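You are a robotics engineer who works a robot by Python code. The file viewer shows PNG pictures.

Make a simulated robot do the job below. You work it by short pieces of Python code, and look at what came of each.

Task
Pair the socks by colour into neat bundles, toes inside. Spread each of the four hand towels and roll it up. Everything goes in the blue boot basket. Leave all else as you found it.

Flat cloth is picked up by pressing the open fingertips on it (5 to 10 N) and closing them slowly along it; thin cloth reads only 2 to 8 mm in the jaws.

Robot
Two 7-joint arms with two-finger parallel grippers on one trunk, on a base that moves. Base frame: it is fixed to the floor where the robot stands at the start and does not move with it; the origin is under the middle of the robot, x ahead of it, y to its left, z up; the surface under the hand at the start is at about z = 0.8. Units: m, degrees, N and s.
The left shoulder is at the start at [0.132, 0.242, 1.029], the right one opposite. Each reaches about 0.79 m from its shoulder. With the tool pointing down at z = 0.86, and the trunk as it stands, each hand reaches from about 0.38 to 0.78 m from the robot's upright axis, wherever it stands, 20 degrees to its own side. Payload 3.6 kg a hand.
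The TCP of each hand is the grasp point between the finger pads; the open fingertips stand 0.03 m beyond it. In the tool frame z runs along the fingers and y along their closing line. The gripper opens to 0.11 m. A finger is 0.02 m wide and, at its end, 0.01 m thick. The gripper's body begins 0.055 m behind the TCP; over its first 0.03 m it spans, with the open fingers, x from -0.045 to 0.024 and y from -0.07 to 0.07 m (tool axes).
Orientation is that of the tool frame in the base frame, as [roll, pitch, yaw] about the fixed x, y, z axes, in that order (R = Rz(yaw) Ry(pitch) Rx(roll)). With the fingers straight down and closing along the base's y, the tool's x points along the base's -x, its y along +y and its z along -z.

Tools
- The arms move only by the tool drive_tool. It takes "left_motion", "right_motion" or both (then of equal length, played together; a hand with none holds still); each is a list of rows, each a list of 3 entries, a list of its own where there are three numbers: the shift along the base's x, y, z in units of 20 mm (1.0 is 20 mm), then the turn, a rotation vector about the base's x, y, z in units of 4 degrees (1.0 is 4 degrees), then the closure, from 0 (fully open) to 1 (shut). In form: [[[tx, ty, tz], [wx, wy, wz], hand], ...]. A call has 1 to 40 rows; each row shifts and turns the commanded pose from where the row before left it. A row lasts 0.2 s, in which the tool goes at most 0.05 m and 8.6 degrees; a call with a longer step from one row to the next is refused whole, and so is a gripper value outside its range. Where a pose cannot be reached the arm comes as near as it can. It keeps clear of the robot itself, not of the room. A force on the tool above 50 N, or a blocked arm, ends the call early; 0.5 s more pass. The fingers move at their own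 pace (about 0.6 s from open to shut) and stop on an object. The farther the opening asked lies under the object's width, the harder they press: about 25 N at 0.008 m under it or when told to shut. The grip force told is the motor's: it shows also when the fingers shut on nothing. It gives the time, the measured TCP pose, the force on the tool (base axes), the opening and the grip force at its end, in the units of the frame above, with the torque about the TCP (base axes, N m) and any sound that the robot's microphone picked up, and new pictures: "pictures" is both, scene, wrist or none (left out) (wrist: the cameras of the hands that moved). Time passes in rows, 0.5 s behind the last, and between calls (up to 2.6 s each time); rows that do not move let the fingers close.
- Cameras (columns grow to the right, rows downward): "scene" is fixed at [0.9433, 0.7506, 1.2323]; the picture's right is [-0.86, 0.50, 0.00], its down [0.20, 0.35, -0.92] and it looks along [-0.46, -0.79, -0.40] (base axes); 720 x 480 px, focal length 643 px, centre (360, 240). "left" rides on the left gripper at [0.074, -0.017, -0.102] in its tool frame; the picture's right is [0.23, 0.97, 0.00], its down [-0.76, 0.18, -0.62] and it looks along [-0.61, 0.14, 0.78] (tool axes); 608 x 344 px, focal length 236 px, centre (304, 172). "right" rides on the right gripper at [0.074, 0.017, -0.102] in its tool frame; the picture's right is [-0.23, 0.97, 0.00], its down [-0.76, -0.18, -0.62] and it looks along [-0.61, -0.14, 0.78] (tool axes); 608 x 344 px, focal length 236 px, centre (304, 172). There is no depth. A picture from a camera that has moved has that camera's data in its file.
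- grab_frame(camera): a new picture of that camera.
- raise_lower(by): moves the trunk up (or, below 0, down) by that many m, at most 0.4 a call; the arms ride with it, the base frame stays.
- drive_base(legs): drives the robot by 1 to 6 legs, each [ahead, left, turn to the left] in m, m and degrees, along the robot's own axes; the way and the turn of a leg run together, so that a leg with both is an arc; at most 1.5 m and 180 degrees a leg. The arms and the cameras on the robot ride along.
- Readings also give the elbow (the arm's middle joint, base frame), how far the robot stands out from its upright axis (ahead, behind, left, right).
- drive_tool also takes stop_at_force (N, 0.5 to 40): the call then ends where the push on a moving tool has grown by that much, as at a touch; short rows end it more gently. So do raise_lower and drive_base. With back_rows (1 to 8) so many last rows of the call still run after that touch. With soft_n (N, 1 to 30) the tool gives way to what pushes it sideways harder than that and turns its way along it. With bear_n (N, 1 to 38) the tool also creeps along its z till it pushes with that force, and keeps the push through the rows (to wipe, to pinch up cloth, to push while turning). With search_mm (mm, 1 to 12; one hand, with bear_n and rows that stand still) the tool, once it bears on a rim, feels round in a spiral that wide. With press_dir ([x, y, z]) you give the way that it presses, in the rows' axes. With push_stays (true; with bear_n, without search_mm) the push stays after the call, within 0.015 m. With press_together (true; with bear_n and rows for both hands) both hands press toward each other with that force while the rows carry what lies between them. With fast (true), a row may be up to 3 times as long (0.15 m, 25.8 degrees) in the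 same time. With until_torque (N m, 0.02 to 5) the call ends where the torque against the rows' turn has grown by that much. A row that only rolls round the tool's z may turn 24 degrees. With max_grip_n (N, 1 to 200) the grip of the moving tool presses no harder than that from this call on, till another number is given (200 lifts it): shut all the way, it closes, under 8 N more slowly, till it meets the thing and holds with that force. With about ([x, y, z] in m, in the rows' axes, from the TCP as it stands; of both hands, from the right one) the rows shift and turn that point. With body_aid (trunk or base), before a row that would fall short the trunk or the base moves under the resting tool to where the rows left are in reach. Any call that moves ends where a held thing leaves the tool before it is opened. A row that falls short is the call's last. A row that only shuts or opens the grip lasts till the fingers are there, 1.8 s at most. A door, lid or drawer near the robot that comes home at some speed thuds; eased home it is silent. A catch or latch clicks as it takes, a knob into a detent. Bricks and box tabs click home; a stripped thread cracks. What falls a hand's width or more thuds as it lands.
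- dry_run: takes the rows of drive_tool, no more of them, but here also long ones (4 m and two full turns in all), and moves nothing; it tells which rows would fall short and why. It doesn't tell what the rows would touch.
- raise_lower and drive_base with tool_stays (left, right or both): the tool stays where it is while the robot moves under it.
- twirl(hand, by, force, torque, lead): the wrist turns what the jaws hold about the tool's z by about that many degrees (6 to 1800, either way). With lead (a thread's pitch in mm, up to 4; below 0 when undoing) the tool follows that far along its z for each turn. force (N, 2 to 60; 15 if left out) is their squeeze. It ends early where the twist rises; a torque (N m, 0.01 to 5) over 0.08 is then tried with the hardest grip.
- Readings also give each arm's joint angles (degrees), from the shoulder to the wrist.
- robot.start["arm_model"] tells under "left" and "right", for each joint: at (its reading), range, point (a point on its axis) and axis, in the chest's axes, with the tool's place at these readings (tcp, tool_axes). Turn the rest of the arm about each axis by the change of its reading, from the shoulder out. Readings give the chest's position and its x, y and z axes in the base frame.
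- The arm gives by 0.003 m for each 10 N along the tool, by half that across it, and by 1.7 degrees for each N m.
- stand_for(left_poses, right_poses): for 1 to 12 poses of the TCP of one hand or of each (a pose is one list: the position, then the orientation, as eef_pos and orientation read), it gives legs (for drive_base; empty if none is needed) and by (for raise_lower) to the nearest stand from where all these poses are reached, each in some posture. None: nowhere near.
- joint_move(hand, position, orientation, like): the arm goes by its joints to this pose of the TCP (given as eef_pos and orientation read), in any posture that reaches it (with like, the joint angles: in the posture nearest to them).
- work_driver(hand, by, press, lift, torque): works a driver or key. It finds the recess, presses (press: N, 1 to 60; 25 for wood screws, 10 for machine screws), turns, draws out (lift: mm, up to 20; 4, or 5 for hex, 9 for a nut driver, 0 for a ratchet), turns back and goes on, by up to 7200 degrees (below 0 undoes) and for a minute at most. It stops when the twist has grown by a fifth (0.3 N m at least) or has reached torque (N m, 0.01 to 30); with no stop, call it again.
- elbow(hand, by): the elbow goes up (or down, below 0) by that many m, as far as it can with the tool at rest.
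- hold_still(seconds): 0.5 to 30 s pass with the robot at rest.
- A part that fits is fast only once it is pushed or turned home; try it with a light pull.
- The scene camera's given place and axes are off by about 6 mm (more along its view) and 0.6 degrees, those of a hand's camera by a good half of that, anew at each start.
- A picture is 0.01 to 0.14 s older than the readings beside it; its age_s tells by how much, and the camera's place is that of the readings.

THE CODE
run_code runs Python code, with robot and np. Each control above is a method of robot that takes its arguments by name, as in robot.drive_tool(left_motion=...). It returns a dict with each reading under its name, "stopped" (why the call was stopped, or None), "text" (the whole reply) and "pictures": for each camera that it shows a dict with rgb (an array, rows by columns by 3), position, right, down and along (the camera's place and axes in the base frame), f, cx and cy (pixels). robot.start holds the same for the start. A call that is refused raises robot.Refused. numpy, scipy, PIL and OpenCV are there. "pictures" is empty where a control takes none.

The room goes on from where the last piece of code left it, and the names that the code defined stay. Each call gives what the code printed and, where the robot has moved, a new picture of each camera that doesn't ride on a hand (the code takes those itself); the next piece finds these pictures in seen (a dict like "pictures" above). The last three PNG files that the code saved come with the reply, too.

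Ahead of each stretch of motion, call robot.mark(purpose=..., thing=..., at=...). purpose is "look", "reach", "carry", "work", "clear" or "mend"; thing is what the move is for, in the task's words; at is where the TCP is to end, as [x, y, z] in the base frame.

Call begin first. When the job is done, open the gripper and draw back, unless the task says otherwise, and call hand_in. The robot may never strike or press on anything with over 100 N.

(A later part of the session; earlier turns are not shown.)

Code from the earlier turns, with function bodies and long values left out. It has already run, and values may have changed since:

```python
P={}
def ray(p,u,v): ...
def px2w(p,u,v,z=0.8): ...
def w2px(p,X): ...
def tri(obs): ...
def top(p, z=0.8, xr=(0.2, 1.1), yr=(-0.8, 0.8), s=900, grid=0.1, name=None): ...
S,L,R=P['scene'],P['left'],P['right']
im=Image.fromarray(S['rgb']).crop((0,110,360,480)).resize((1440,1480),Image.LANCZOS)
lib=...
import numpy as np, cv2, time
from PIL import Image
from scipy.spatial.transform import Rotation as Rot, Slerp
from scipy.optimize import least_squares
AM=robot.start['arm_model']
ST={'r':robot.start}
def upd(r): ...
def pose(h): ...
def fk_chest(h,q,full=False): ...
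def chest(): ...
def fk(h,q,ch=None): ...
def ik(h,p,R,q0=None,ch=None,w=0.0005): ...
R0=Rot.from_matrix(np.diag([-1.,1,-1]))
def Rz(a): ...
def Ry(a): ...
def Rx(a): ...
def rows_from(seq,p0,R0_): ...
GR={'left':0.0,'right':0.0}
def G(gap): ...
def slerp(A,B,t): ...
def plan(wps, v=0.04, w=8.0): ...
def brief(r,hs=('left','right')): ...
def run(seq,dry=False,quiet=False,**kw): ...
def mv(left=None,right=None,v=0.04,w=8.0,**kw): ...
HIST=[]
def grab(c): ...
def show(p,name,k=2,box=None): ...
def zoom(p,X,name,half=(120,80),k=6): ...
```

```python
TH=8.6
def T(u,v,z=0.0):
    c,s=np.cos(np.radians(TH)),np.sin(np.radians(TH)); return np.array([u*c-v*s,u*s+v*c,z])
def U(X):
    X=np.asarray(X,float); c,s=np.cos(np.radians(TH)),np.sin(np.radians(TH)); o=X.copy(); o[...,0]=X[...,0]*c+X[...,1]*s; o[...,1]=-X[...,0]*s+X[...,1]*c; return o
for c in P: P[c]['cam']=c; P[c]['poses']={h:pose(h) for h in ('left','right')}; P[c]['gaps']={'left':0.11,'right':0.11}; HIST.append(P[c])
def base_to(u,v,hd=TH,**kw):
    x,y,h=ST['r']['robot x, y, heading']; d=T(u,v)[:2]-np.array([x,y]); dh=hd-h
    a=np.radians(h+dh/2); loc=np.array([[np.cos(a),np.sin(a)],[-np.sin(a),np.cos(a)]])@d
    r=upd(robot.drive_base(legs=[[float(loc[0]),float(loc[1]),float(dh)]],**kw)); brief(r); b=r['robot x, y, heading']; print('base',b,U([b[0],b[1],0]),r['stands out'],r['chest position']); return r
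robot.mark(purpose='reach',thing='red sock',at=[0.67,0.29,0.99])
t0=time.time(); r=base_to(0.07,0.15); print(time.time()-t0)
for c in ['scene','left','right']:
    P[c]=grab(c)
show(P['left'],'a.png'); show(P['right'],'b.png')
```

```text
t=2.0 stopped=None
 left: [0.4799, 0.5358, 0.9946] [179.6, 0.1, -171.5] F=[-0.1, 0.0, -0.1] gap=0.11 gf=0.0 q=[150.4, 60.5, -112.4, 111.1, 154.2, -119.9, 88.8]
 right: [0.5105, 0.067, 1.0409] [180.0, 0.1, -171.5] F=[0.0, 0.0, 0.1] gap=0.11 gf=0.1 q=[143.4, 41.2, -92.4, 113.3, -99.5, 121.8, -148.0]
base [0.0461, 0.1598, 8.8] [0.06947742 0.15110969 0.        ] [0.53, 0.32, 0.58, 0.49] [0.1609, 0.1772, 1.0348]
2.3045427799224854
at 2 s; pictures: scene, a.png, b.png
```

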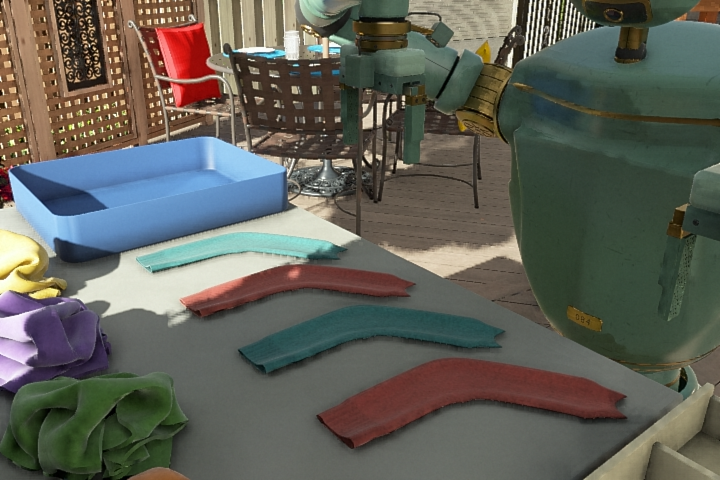

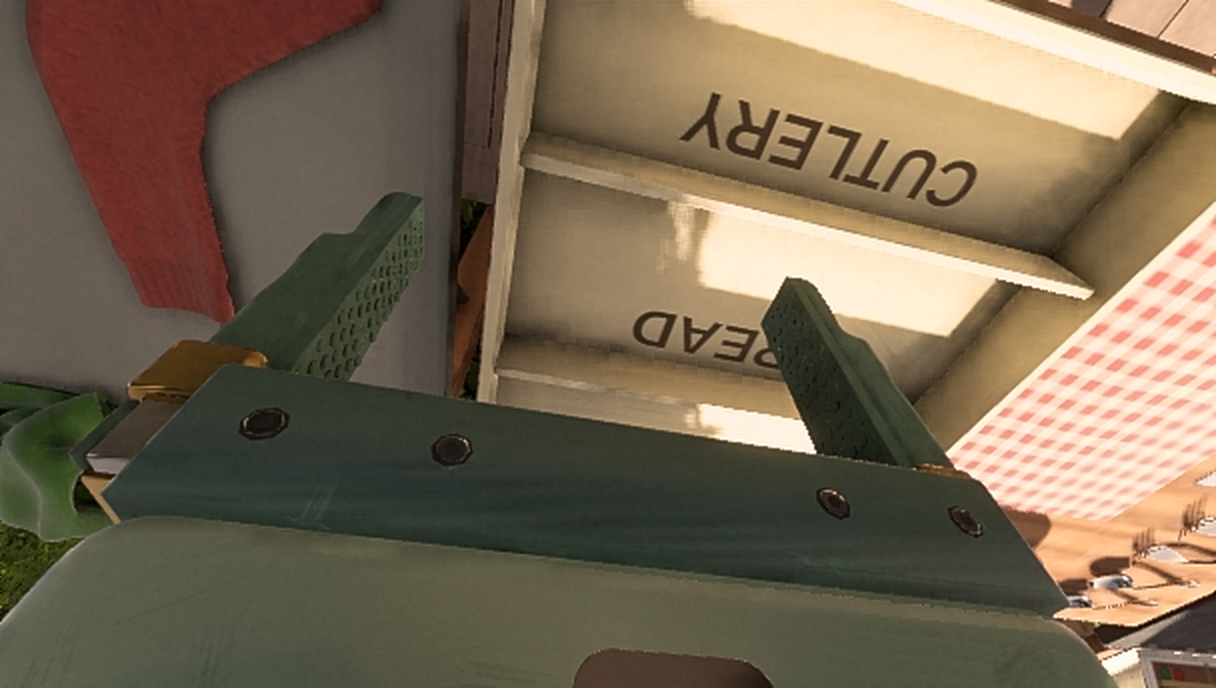

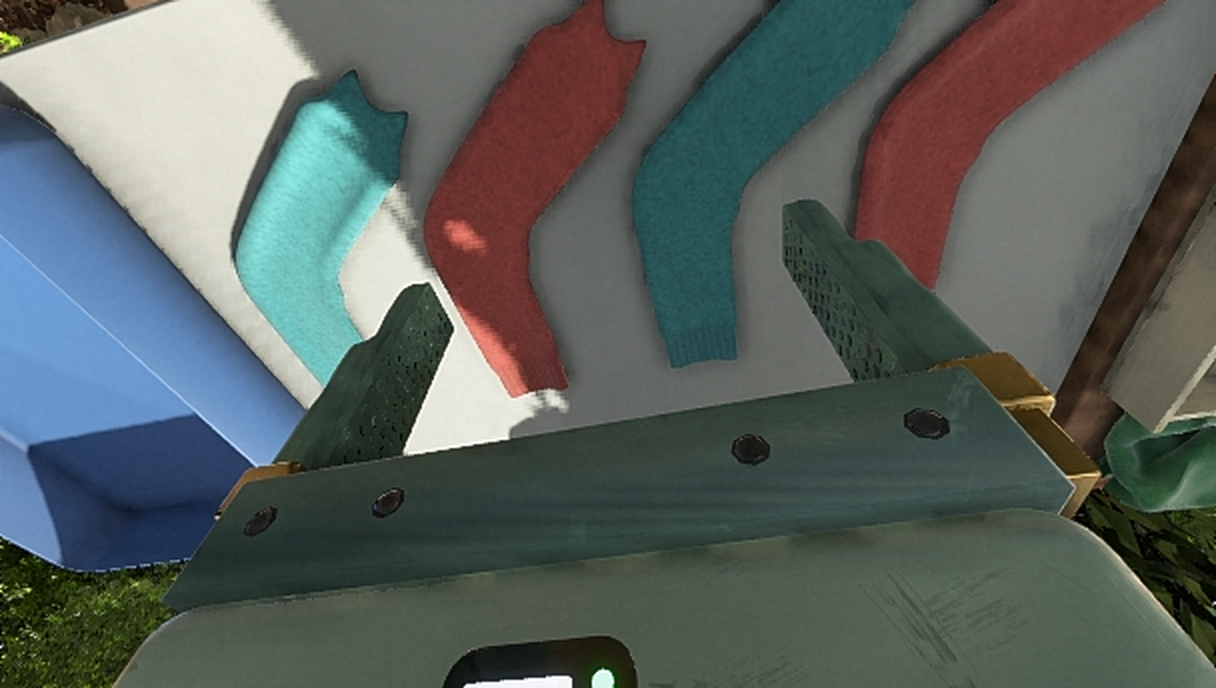

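```python
S,L0,R0p=HIST[0],HIST[1],HIST[2]; L1,R1=P['left'],P['right']
OBS=[]
def ob(p,**k):
    for n,(u,v) in k.items(): OBS.append((p,n,u/2,v/2))
ob(S,Ae1=(1253,793),Ae2=(1253,836),Acr=(635,833),Acl=(704,897),Be1=(1012,662),Be2=(1004,695),Bcr=(476,701),Bcl=(533,747),Ce1=(831,568),Ce2=(819,593),Ccr=(360,601),Ccl=(401,634),De1=(696,499),De2=(680,518),Dcr=(272,517),Dcl=(303,545))
ob(L0,Ae1=(819,19),Ae2=(831,90),Acr=(497,399),Acl=(569,405),Be2=(526,56),Ce2=(196,15))
ob(R0p,Ce1=(984,20),Ce2=(1016,60),De1=(719,130),De2=(757,162),Bcl=(1031,352),Acr=(1158,312))
ob(L1,Acr=(143,305),Acl=(232,322))
ob(R1,De1=(355,69),De2=(409,112),Ce2=(647,40),Ccr=(513,398),Ccl=(568,388),Bcr=(672,367),Bcl=(737,358))
CAL={c:np.zeros(6) for c in ('scene','left','right')}
def corr(p,c=None):
    raw=p.get('raw',p); c=CAL[p['cam']] if c is None else c
    M=np.array([raw['right'],raw['down'],raw['along']]).T
    M2=M@Rot.from_rotvec(c[3:]).as_matrix()
    q=dict(p); q['raw']={k:raw[k] for k in ('position','right','down','along')}
    q.update(position=np.array(raw['position'])+M@c[:3],right=M2[:,0],down=M2[:,1],along=M2[:,2]); return q
def BA(OBS,fixed={},zt=None):
    names=sorted({o[1] for o in OBS if o[1] not in fixed}); cams=['scene','left','right']
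    def f(x):
        cal={c:x[6*i:6*i+6] for i,c in enumerate(cams)}; z0=x[18]; pts={n:x[19+3*i:22+3*i] for i,n in enumerate(names)}; r=[]
        for p,n,u,v in OBS:
            uv,a=w2px(corr(p,cal[p['cam']]),fixed[n] if n in fixed else pts[n]); sg=np.hypot(0.7,p['f']*(0.002 if n in fixed else 0.001)/a)
            r+=list((uv-[u,v])/sg)
        for c in cams:
            k=1 if c=='scene' else 0.55; r+=list(cal[c][:3]/(k*np.array([.005,.005,.009])))+list(cal[c][3:]/(k*np.radians(0.5)))
        for n in names:
            if n[0] in 'ABCD': r.append((pts[n][2]-z0-(0.004 if n[1]=='c' else 0.003))/0.0015)
        r.append((z0-0.8)/0.02 if zt is None else (z0-zt)/0.0015)
        return np.array(r)
    x0=np.r_[np.zeros(18),0.8,np.concatenate([px2w(*[(p,u,v) for p,m,u,v in OBS if m==n][0]) for n in names])]
    s=least_squares(f,x0); x=s.x
    for i,c in enumerate(cams): CAL[c]=x[6*i:6*i+6]; print(c,(CAL[c][:3]*1000).round(1),np.degrees(CAL[c][3:]).round(2))
    print('z0',x[18],'rms',np.sqrt(np.mean(s.fun**2)))
    return {n:x[19+3*i:22+3*i] for i,n in enumerate(names)}
PT=BA(OBS)
for n in PT: print(n,U(PT[n]).round(4))
ZT=0.797
def topu(p,z=None,ur=(0.35,1.1),vr=(-0.7,0.45),s=1200,grid=0.05,name=None):
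    p=corr(p); q=dict(p)
    for k in ('position','right','down','along'): q[k]=U(p[k])
    return top(q,ZT+0.003 if z is None else z,ur,vr,s,grid,name)
topu(S,name='a.png'); topu(R1,name='b.png');
```

```text
scene [-0.8 -2.6 -4.9] [ 0.41  0.41 -0.27]
left [ 1.4 -1.8  0.4] [0.29 0.13 0.07]
right [0.  1.1 1.6] [ 0.2  -0.14  0.15]
z0 0.8008788257604971 rms 0.47871247018067037
Acl [0.7422 0.219  0.8059]
Acr [0.7399 0.159  0.8051]
Ae1 [0.4561 0.3395 0.804 ]
Ae2 [0.4875 0.3582 0.8032]
Bcl [0.7432 0.0609 0.8064]
Bcr [ 0.7433 -0.0016  0.805 ]
Be1 [0.4508 0.1695 0.8039]
Be2 [0.4845 0.1903 0.8035]
Ccl [ 0.7436 -0.1035  0.8056]
Ccr [ 0.7453 -0.1616  0.8055]
Ce1 [0.4503 0.0015 0.8038]
Ce2 [0.4808 0.023  0.8023]
Dcl [ 0.7404 -0.272   0.8049]
Dcr [ 0.7397 -0.3353  0.8049]
De1 [ 0.4526 -0.1578  0.8034]
De2 [ 0.4835 -0.1378  0.8028]
at 2 s; pictures: a.png, b.png
```

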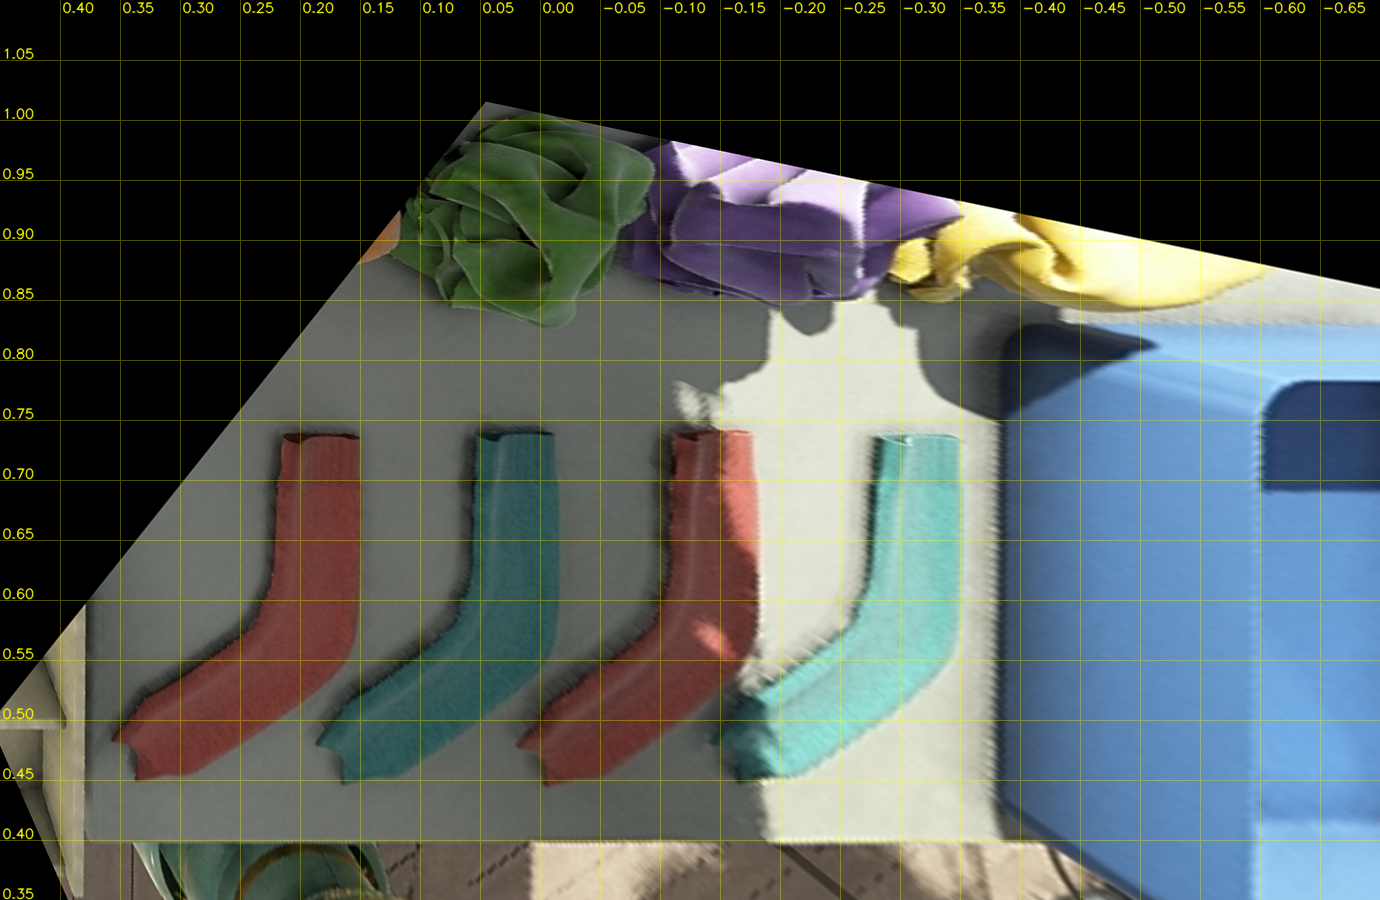

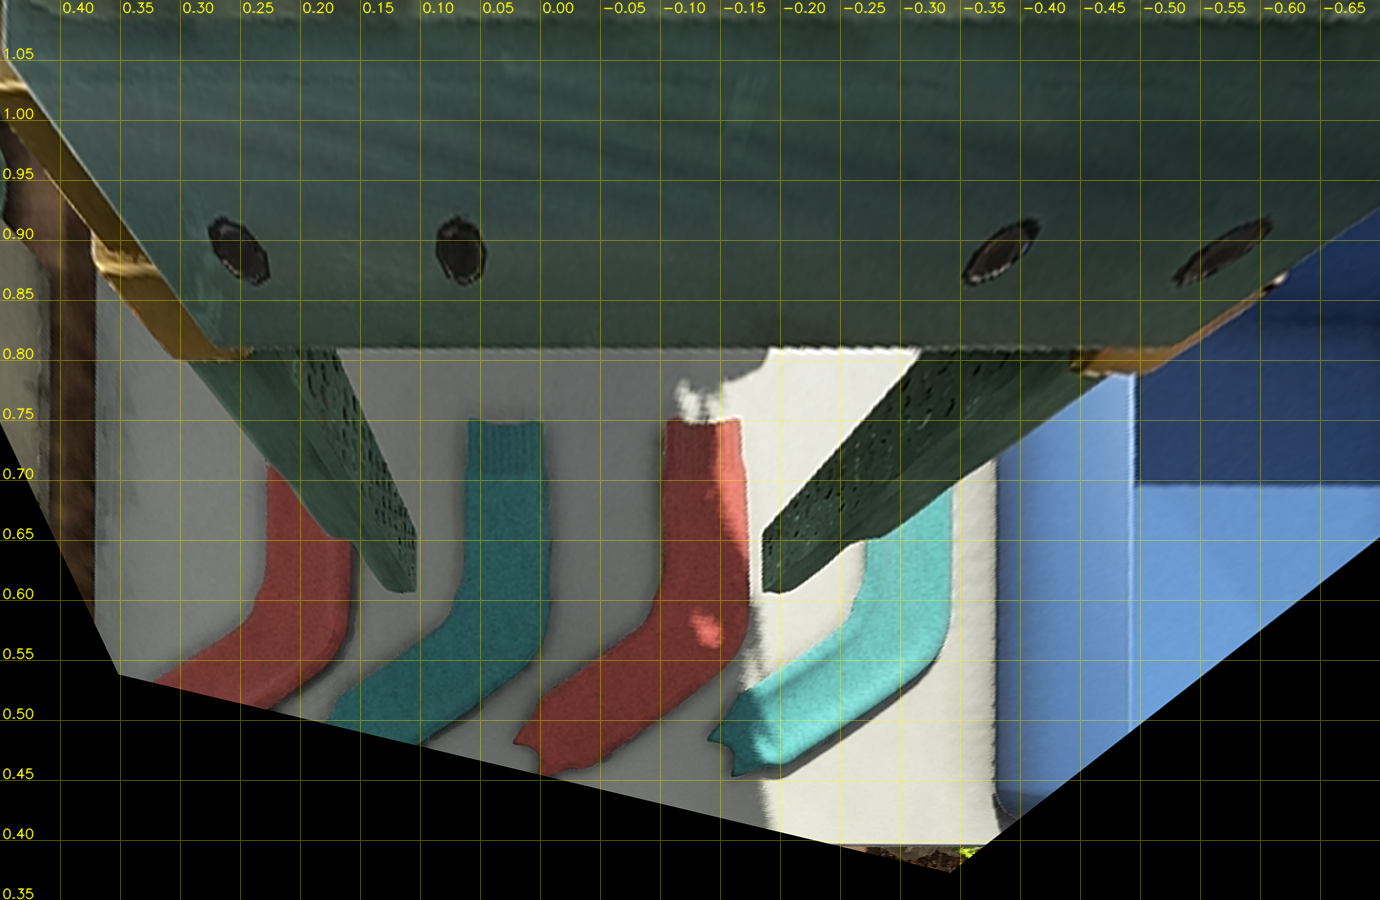

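```python
ZT=0.80
def RT(yaw=0,tilt=0,roll=0):
    # yaw in table frame; tilt>0: tool points ahead (+u); roll>0: tool points to +v
    return Rz(TH)*Rx(roll)*Ry(-tilt)*Rz(yaw)*R0
def tu(h): return U(pose(h)[0])
dF=np.array([0.545,-0.839,0])
toeA=np.array([0.472,0.349,0])+dF*0.045
cufA=np.array([0.705,0.190,0])
Lw=[(T(0.52,0.37,0.93),RT(20),G(0.06)),(T(toeA[0],toeA[1],0.855),RT(33),G(0.04))]
Rw=[(T(0.64,0.10,0.93),RT(-65),G(0.06)),(T(cufA[0],cufA[1],0.855),RT(-90),G(0.04))]
r=mv(Lw,Rw,dry=True)
print(r.keys())
```

```text
DRY 13 every row is in reach
dict_keys(['stopped', 'text', 'every row is in reach', 'pictures'])
at 2 s; pictures: scene
```

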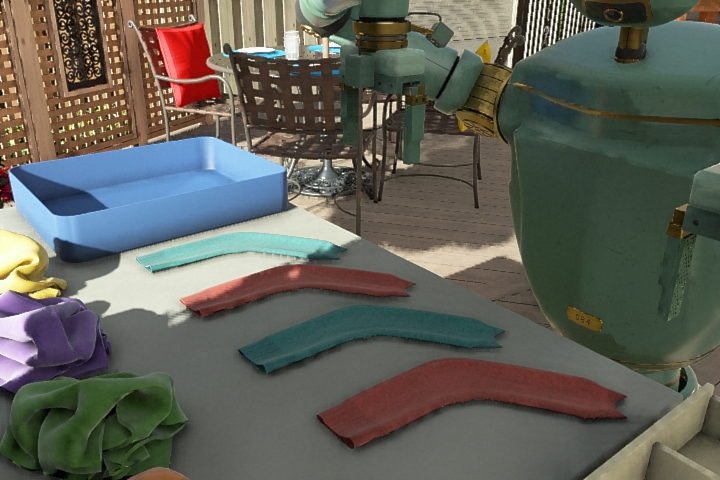

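```python
X,res=tri([(corr(S),1425/2,768/2),(corr(L0),958/2,18/2)]); print(U(X),res)
Lw=[(T(0.51,0.34,0.94),RT(22),G(0.06)),(T(toeA[0],toeA[1],0.855),RT(33),G(0.04))]
robot.mark(purpose='reach',thing='red sock',at=list(T(cufA[0],cufA[1],0.83)))
r=mv(Lw,Rw)
for c in ['scene','left','right']: P[c]=grab(c)
show(P['left'],'a.png'); show(P['right'],'b.png'); show(P['scene'],'c.png')
```

```text
[0.44169627 0.40031769 0.84447964] [np.float64(0.015464289924193625), np.float64(0.015464289924193736)]
t=5.8 stopped=None
 left: [0.4447, 0.3827, 0.8552] [-180.0, 0.1, -138.6] F=[0.0, 0.3, 0.0] gap=0.0399 gf=0.2 q=[137.6, 41.0, -118.6, 130.9, 125.3, -82.8, 139.1]
 right: [0.6686, 0.2932, 0.8545] [-180.0, 0.0, 98.6] F=[-0.1, -0.1, 0.2] gap=0.0401 gf=0.2 q=[113.4, -7.3, -97.2, 46.5, -114.7, 106.3, -70.6]
 left joints allow a turn about the tool's z of: [360.0, -50.0] | right joints allow a turn about the tool's z of: [250.0, -100.0]
at 6 s; pictures: scene, a.png, b.png, c.png
```

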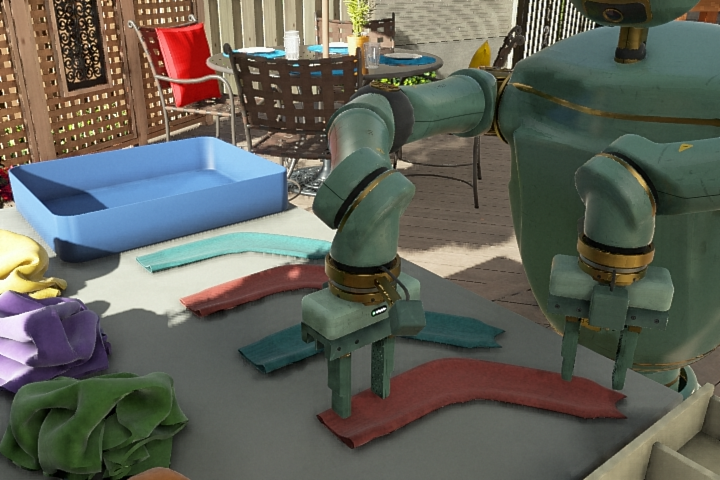

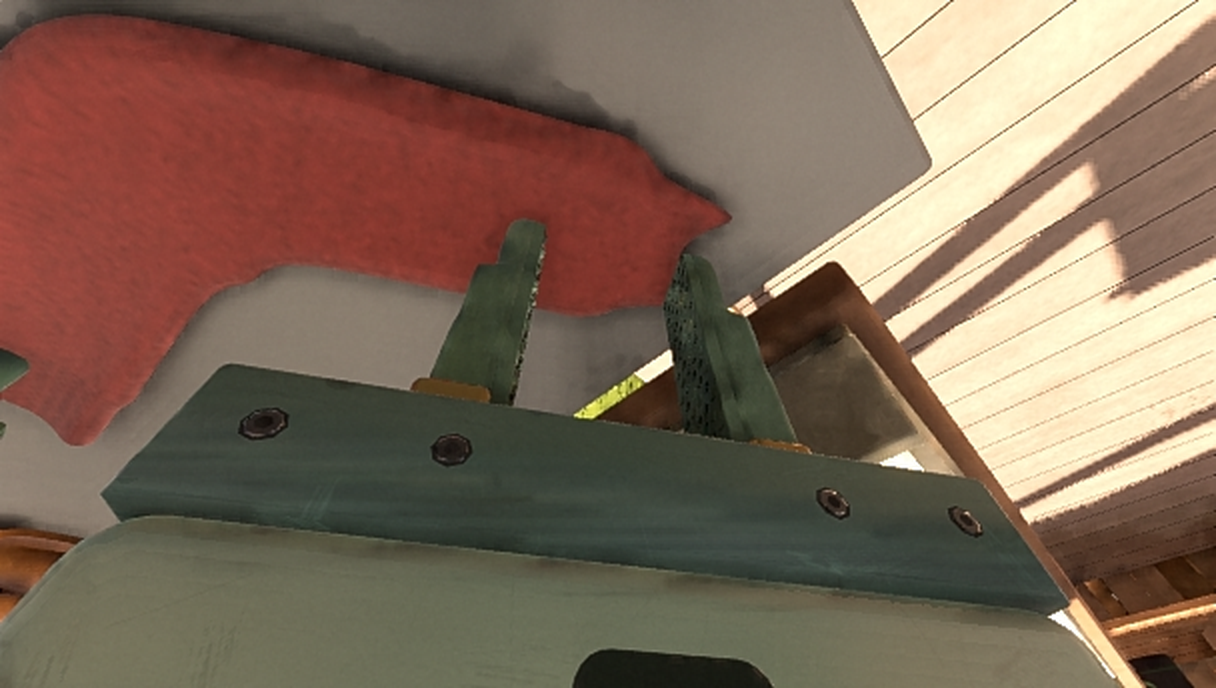

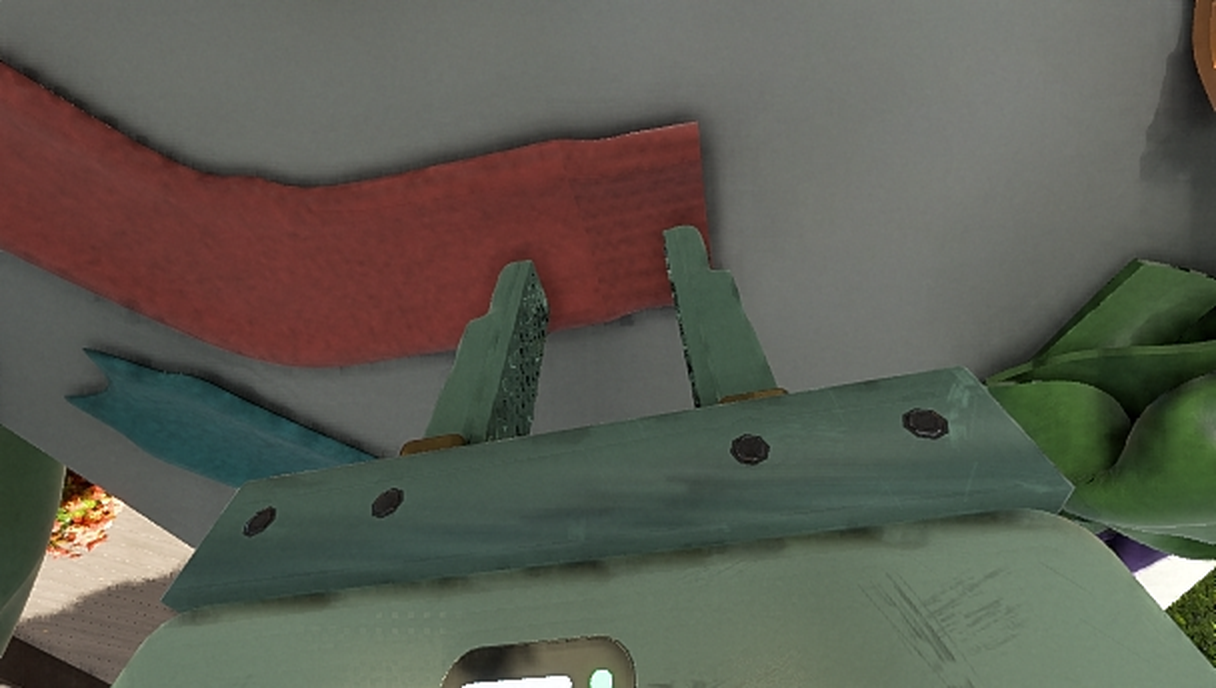

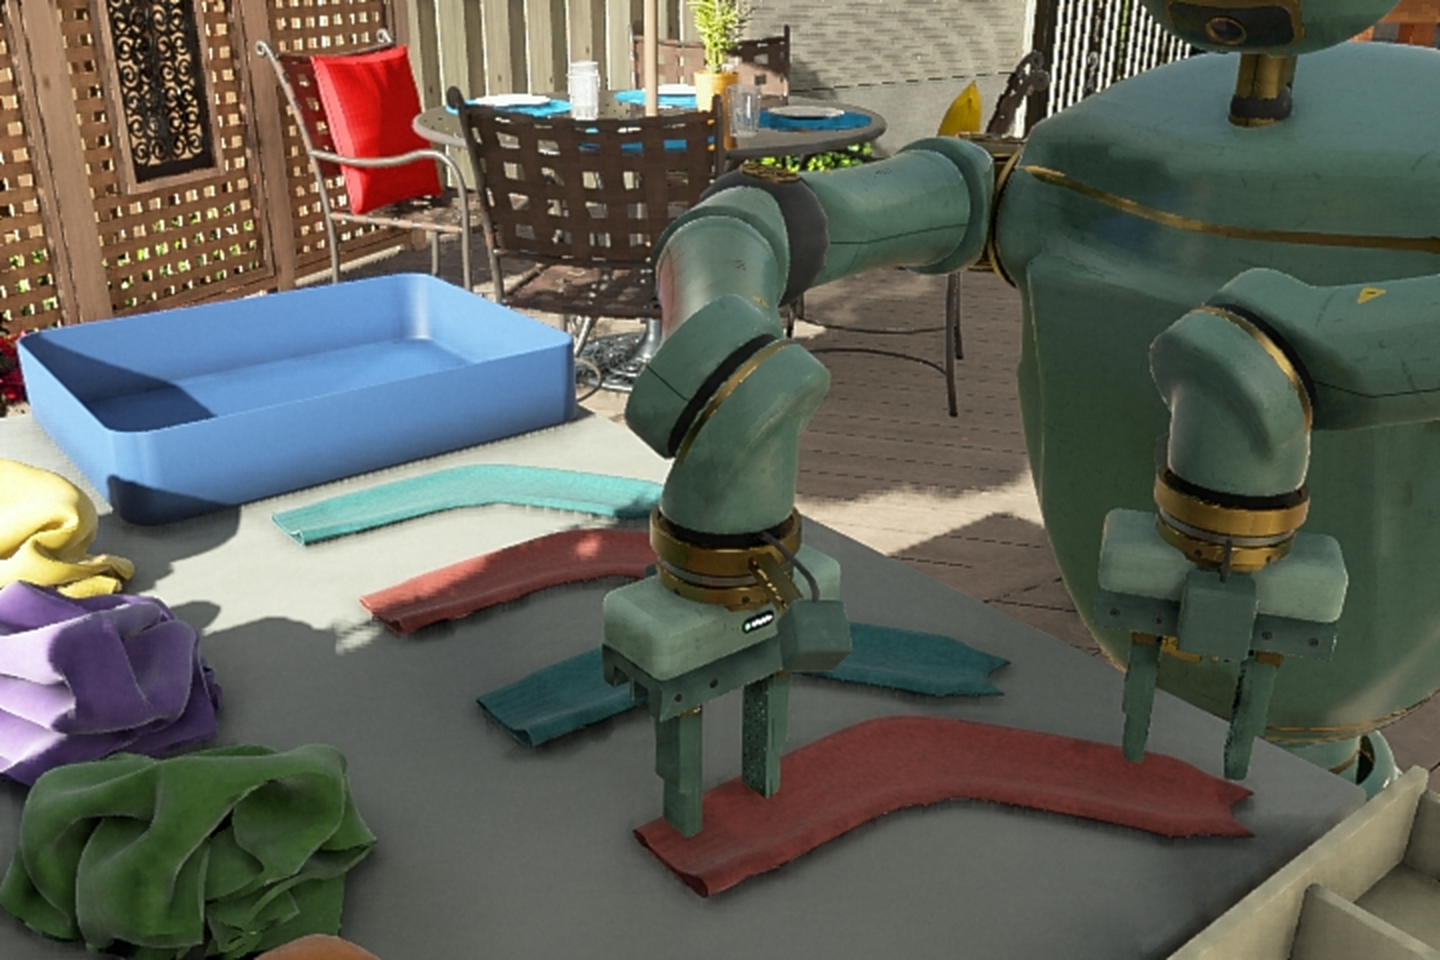

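```python
FIX={}
def tip(h,s,p=None):
    pp,R=(p['poses'][h] if p else pose(h)); gap=p['gaps'][h] if p else ST['r'][h+'_finger_gap']
    return pp+R.apply([0,s*(gap/2+0.005),0.03])
Sx=P['scene']
for h in ('left','right'):
    for s in (1,-1): print(h,s,w2px(corr(Sx),tip(h,s))[0]*2)
ob(P['left'],Ae1=(732,216)); ob(P['right'],Acl=(697,122),Be2=(82,349),Be1=(65,397))
PT=BA(OBS)
for n in PT: print(n,U(PT[n]).round(4))
for h in ('left','right'):
    for s in (1,-1): print(h,s,w2px(corr(Sx),tip(h,s))[0]*2)
a=topu(P['left'],ur=(0.4,0.8),vr=(0.1,0.4),s=2000,grid=0.02); b=topu(P['right'],ur=(0.4,0.8),vr=(0.1,0.4),s=2000,grid=0.02)
Image.fromarray(np.hstack([a,b])).save('a.png')
```

```text
left 1 [1219.71982178  774.22575544]
left -1 [1122.06729748  756.2964626 ]
right 1 [687.37749546 825.50886186]
right -1 [763.42843678 787.12016181]
scene [ 0.1 -0.8 -2.2] [ 0.43  0.37 -0.37]
left [ 2.9 -0.1  2.4] [0.4  0.07 0.03]
right [3.1 1.8 3.2] [ 0.24 -0.03  0.12]
z0 0.801250160069081 rms 0.567953422828218
Acl [0.7424 0.2212 0.8064]
Acr [0.7406 0.1613 0.8056]
Ae1 [0.4573 0.3388 0.8037]
Ae2 [0.4893 0.3588 0.8038]
Bcl [0.744  0.0638 0.8068]
Bcr [0.7441 0.002  0.8054]
Be1 [0.4527 0.1708 0.8042]
Be2 [0.4862 0.1919 0.8044]
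Ccl [ 0.7445 -0.0994  0.806 ]
Ccr [ 0.7462 -0.1571  0.8059]
Ce1 [0.4523 0.0039 0.8041]
Ce2 [0.4826 0.0254 0.8029]
Dcl [ 0.7416 -0.2665  0.8053]
Dcr [ 0.741  -0.3292  0.8053]
De1 [ 0.4549 -0.1546  0.8035]
De2 [ 0.4856 -0.1346  0.8029]
left 1 [1220.61693326  773.32341279]
left -1 [1122.5635442   755.18437812]
right 1 [685.85802668 823.70326349]
right -1 [762.35666304 785.39053007]
at 6 s; pictures: a.png
```

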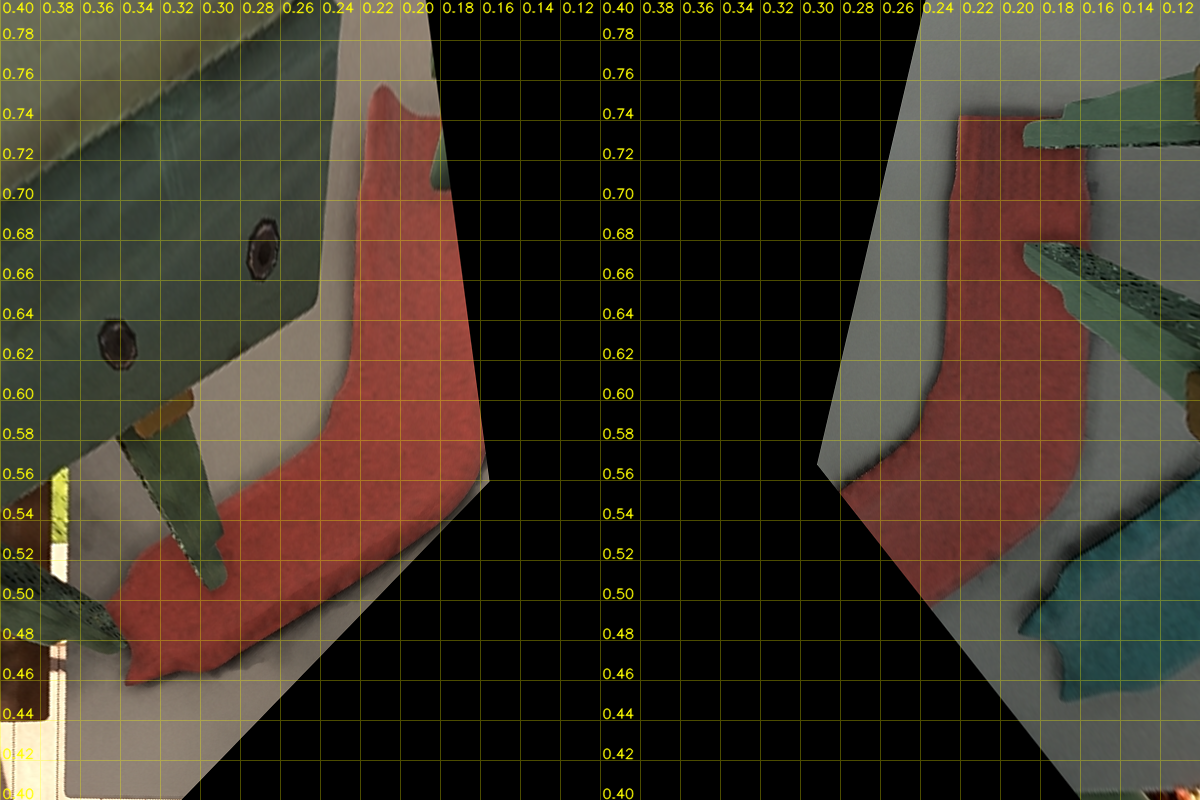

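```python
toeA=np.array([0.473,0.349,0])+dF*0.053; cufA=np.array([0.703,0.192,0])
robot.mark(purpose='reach',thing='red sock',at=list(T(cufA[0],cufA[1],0.83)))
r=mv([(T(toeA[0],toeA[1],0.839),RT(33),None,2)],[(T(cufA[0],cufA[1],0.839),RT(-90),None,2)])
r=mv([(None,None,None,4)],[(None,None,None,4)],bear_n=6)
print(r['text'])
```

```text
t=7.4 stopped=None
 left: [0.4502, 0.3755, 0.8391] [180.0, 0.0, -138.2] F=[0.0, 0.2, 0.1] gap=0.0399 gf=0.0 q=[134.9, 39.0, -119.1, 129.6, 122.1, -81.0, 140.2]
 right: [0.6654, 0.2952, 0.8405] [180.0, -0.1, 98.7] F=[0.0, 0.1, 0.1] gap=0.0401 gf=0.0 q=[111.9, -7.1, -97.4, 47.6, -115.1, 104.7, -68.9]
 left joints allow a turn about the tool's z of: [360.0, -50.0] | right joints allow a turn about the tool's z of: [250.0, -100.0]
t=8.6 stopped=None
 left: [0.4502, 0.3757, 0.8316] [180.0, 0.1, -138.2] F=[-0.1, 0.0, 1.0] gap=0.0399 gf=0.0 q=[133.7, 38.8, -119.6, 129.5, 120.4, -80.4, 140.4]
 right: [0.6657, 0.2953, 0.8357] [179.8, -0.1, 98.7] F=[0.4, 0.4, 6.4] gap=0.0399 gf=0.0 q=[111.3, -7.2, -97.5, 47.5, -115.2, 104.0, -68.7]
 left joints allow a turn about the tool's z of: [360.0, -50.0] | right joints allow a turn about the tool's z of: [250.0, -100.0]
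clock: 8.6
left_eef_pos: [0.4502, 0.3757, 0.8316]
left_orientation: [180.0, 0.1, -138.2]
left_wrist_force: [-0.1, 0.0, 1.0]
left_mean force: [0.11, 0.12, 0.0]
left_torque: [-0.03, 0.02, -0.01]
left_finger_gap: 0.0399
left_grip_force: 0.0
left_joint angles: [133.7, 38.8, -119.6, 129.5, 120.4, -80.4, 140.4]
left_elbow: [0.3552, 0.6281, 1.1269]
right_eef_pos: [0.6657, 0.2953, 0.8357]
right_orientation: [179.8, -0.1, 98.7]
right_wrist_force: [0.4, 0.4, 6.4]
right_mean force: [0.13, -0.01, 2.95]
right_torque: [0.02, -0.02, 0.0]
right_finger_gap: 0.0399
right_grip_force: 0.0
right_joint angles: [111.3, -7.2, -97.5, 47.5, -115.2, 104.0, -68.7]
right_elbow: [0.5068, 0.0529, 1.041]
left joints allow a turn about the tool's z of: [360.0, -50.0]
right joints allow a turn about the tool's z of: [250.0, -100.0]
trunk travel left (down, up): [-0.148, 0.615]
robot x, y, heading: [0.0461, 0.1596, 8.8]
stands out: [0.69, 0.32, 0.5, 0.3]
chest position: [0.1604, 0.1772, 1.0349]
chest axes: [[0.9388, 0.1395, -0.315], [-0.147, 0.9891, -0.0001], [0.3116, 0.0464, 0.9491]]
at 9 s; pictures: scene
```

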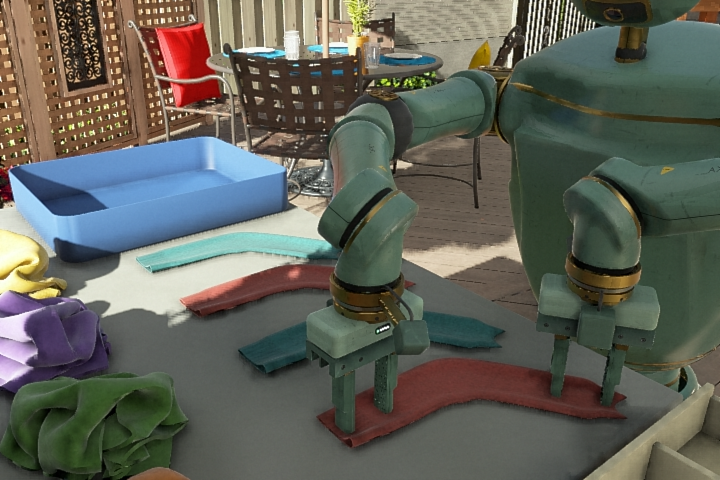

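```python
robot.mark(purpose='work',thing='red sock',at=list(pose('right')[0]))
pl,pr=pose('left')[0],pose('right')[0]
r=mv([(None,None,None,4),(pl+T(*dF)*0.016,None,G(0.006),7),(None,None,1.0,2)],[(None,None,None,4),(pr+T(-1,0)*0.016,None,G(0.006),7),(None,None,1.0,2)],bear_n=6)
for c in ['scene','left','right']: P[c]=grab(c)
show(P['left'],'a.png'); show(P['right'],'b.png'); show(P['scene'],'c.png',4,(300,280,660,480))
```

```text
t=11.4 stopped=None
 left: [0.4601, 0.3636, 0.831] [-179.9, 0.1, -138.2] F=[-0.4, 1.0, 3.4] gap=0.0034 gf=22.0 q=[132.9, 35.9, -118.8, 127.0, 121.0, -79.9, 140.5]
 right: [0.6497, 0.2937, 0.8355] [179.6, 0.0, 98.4] F=[1.3, 0.0, 6.4] gap=0.0034 gf=18.1 q=[111.6, -4.5, -97.0, 55.0, -115.8, 103.6, -63.3]
 left joints allow a turn about the tool's z of: [360.0, -50.0] | right joints allow a turn about the tool's z of: [250.0, -110.0]
at 12 s; pictures: scene, a.png, b.png, c.png
```

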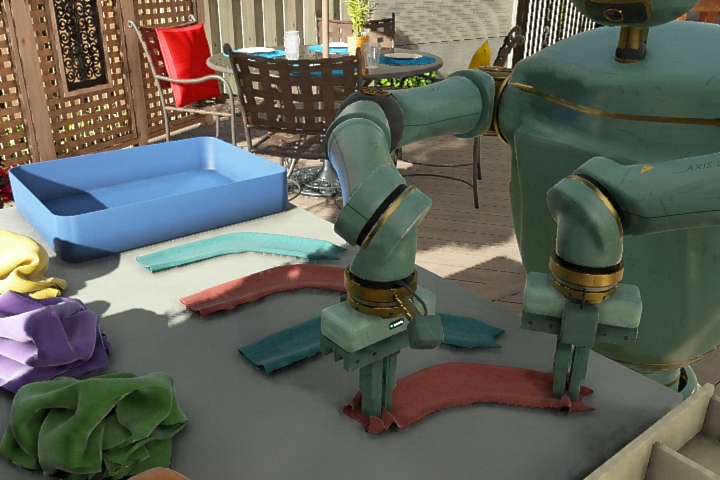

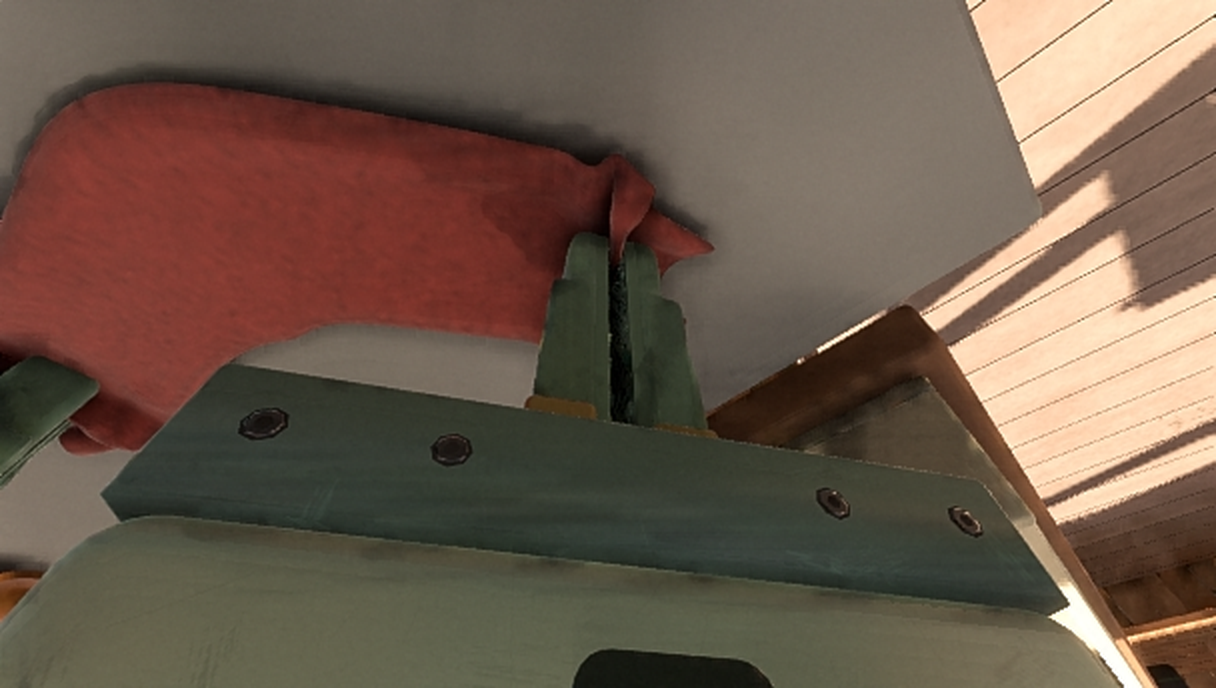

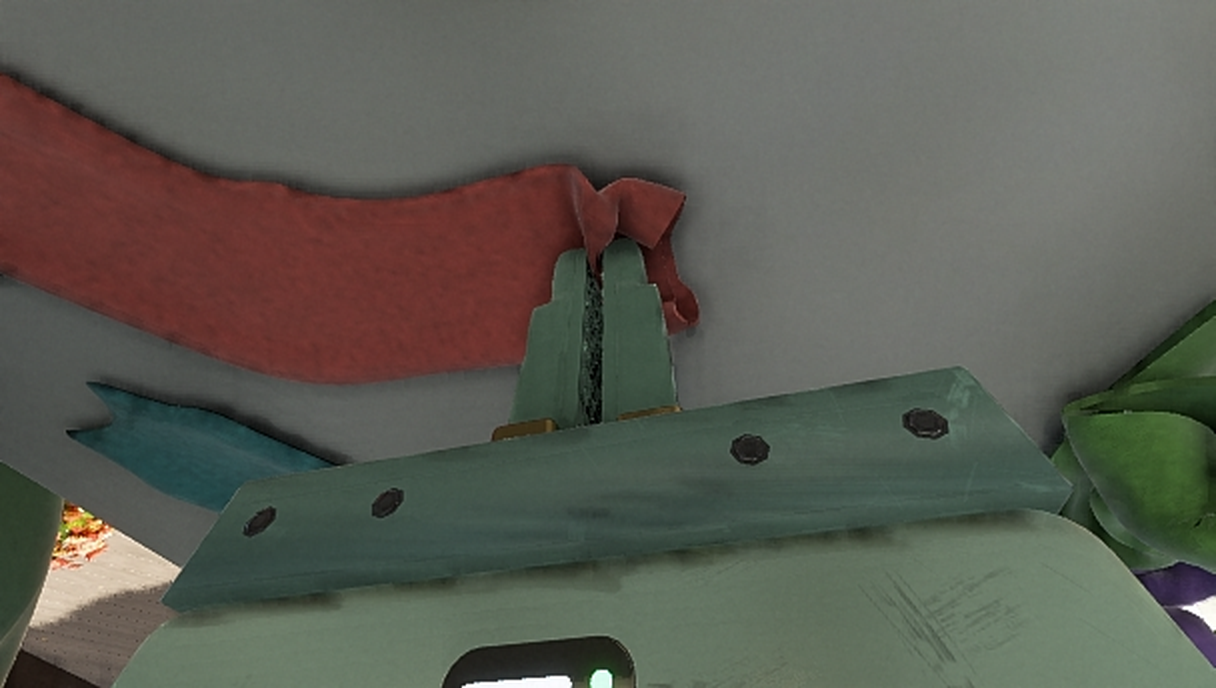

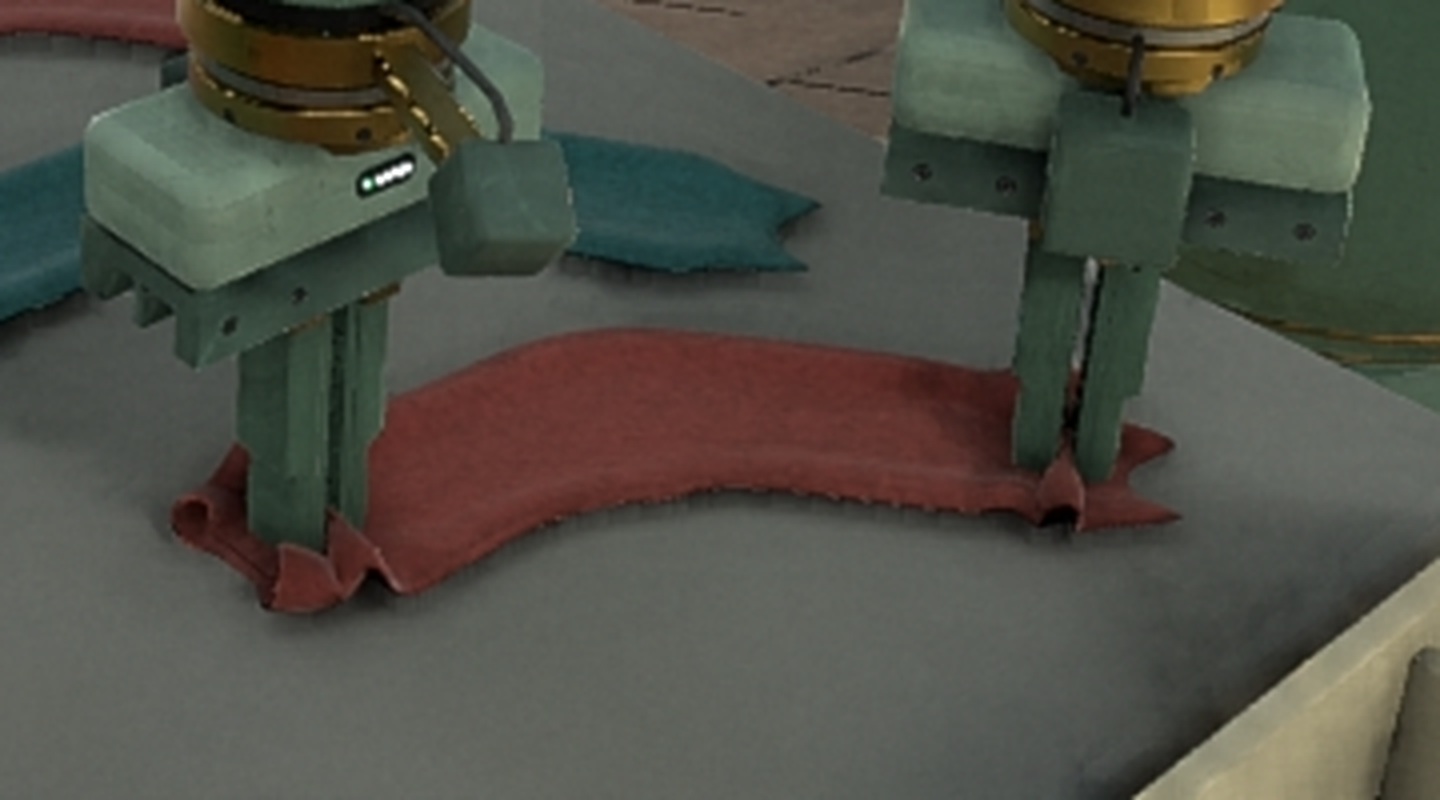

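```python
gl,gr=tu('left'),tu('right'); print(gl,gr)
tl=gl+[-0.005,-0.332,0]; tr=gr+[0.002,-0.321,0]
robot.mark(purpose='carry',thing='red sock',at=list(T(*tr)))
nh=np.array([-0.45,-0.89,0]) # from chord toward heel
Lw=[(T(*(gl+[0,-0.005,0.03])),None,None,2),(T(*(gl+[0,-0.06,0.085])),None,None,3),(T(*(tl+nh*0.02+[0,0,0.085])),RT(35),None,9)]
Rw=[(T(*(gr+[0,-0.005,0.03])),None,None,2),(T(*(gr+[0,-0.06,0.085])),None,None,3),(T(*(tr+nh*0.02+[0,0,0.085])),RT(-89),None,9)]
mv(Lw,Rw,dry=True)
r=mv(Lw,Rw)
def look(box=None,k=4):
    for c in ['scene','left','right']: P[c]=grab(c)
    show(P['left'],'a.png'); show(P['right'],'b.png')
    if box: show(P['scene'],'c.png',k,box)
look((140,170,500,400))
```

```text
[0.50929786 0.29071061 0.831     ] [0.68631355 0.19324464 0.8355    ]
DRY 14 left hand would fall short: row 14 (row 14: joint 2 at its end (1 is at the shoulder); short by 0.012 m and 0.0 degrees; no clear posture reaches the last pose from here; it does with the base -0.071 m ahead and -0.071 to the left and the trunk moved by -0.15; with body_aid the robot looks for a place from which the rows are in reach)
t=15.3 stopped=None
 left: [0.4996, 0.027, 0.9145] [-179.9, -0.3, -136.1] F=[-0.1, 0.1, -0.3] gap=0.0034 gf=22.9 q=[124.9, -23.5, -92.2, 66.4, 141.4, -106.5, 158.6]
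 right: [0.6939, -0.0424, 0.9182] [-179.6, 0.3, 99.6] F=[-0.2, -0.3, 0.0] gap=0.0034 gf=17.8 q=[126.5, 45.3, -103.4, 83.5, -113.9, 111.8, -90.9]
 left hand out of reach, approached as far as the arm can: row 14 (row 14: joint 2 at its end (1 is at the shoulder); short by 0.012 m and 0.0 degrees) | left joints allow a turn about the tool's z of: [330.0, -10.0] | right joints allow a turn about the tool's z of: [290.0, -80.0]
at 16 s; pictures: scene, a.png, b.png, c.png
```

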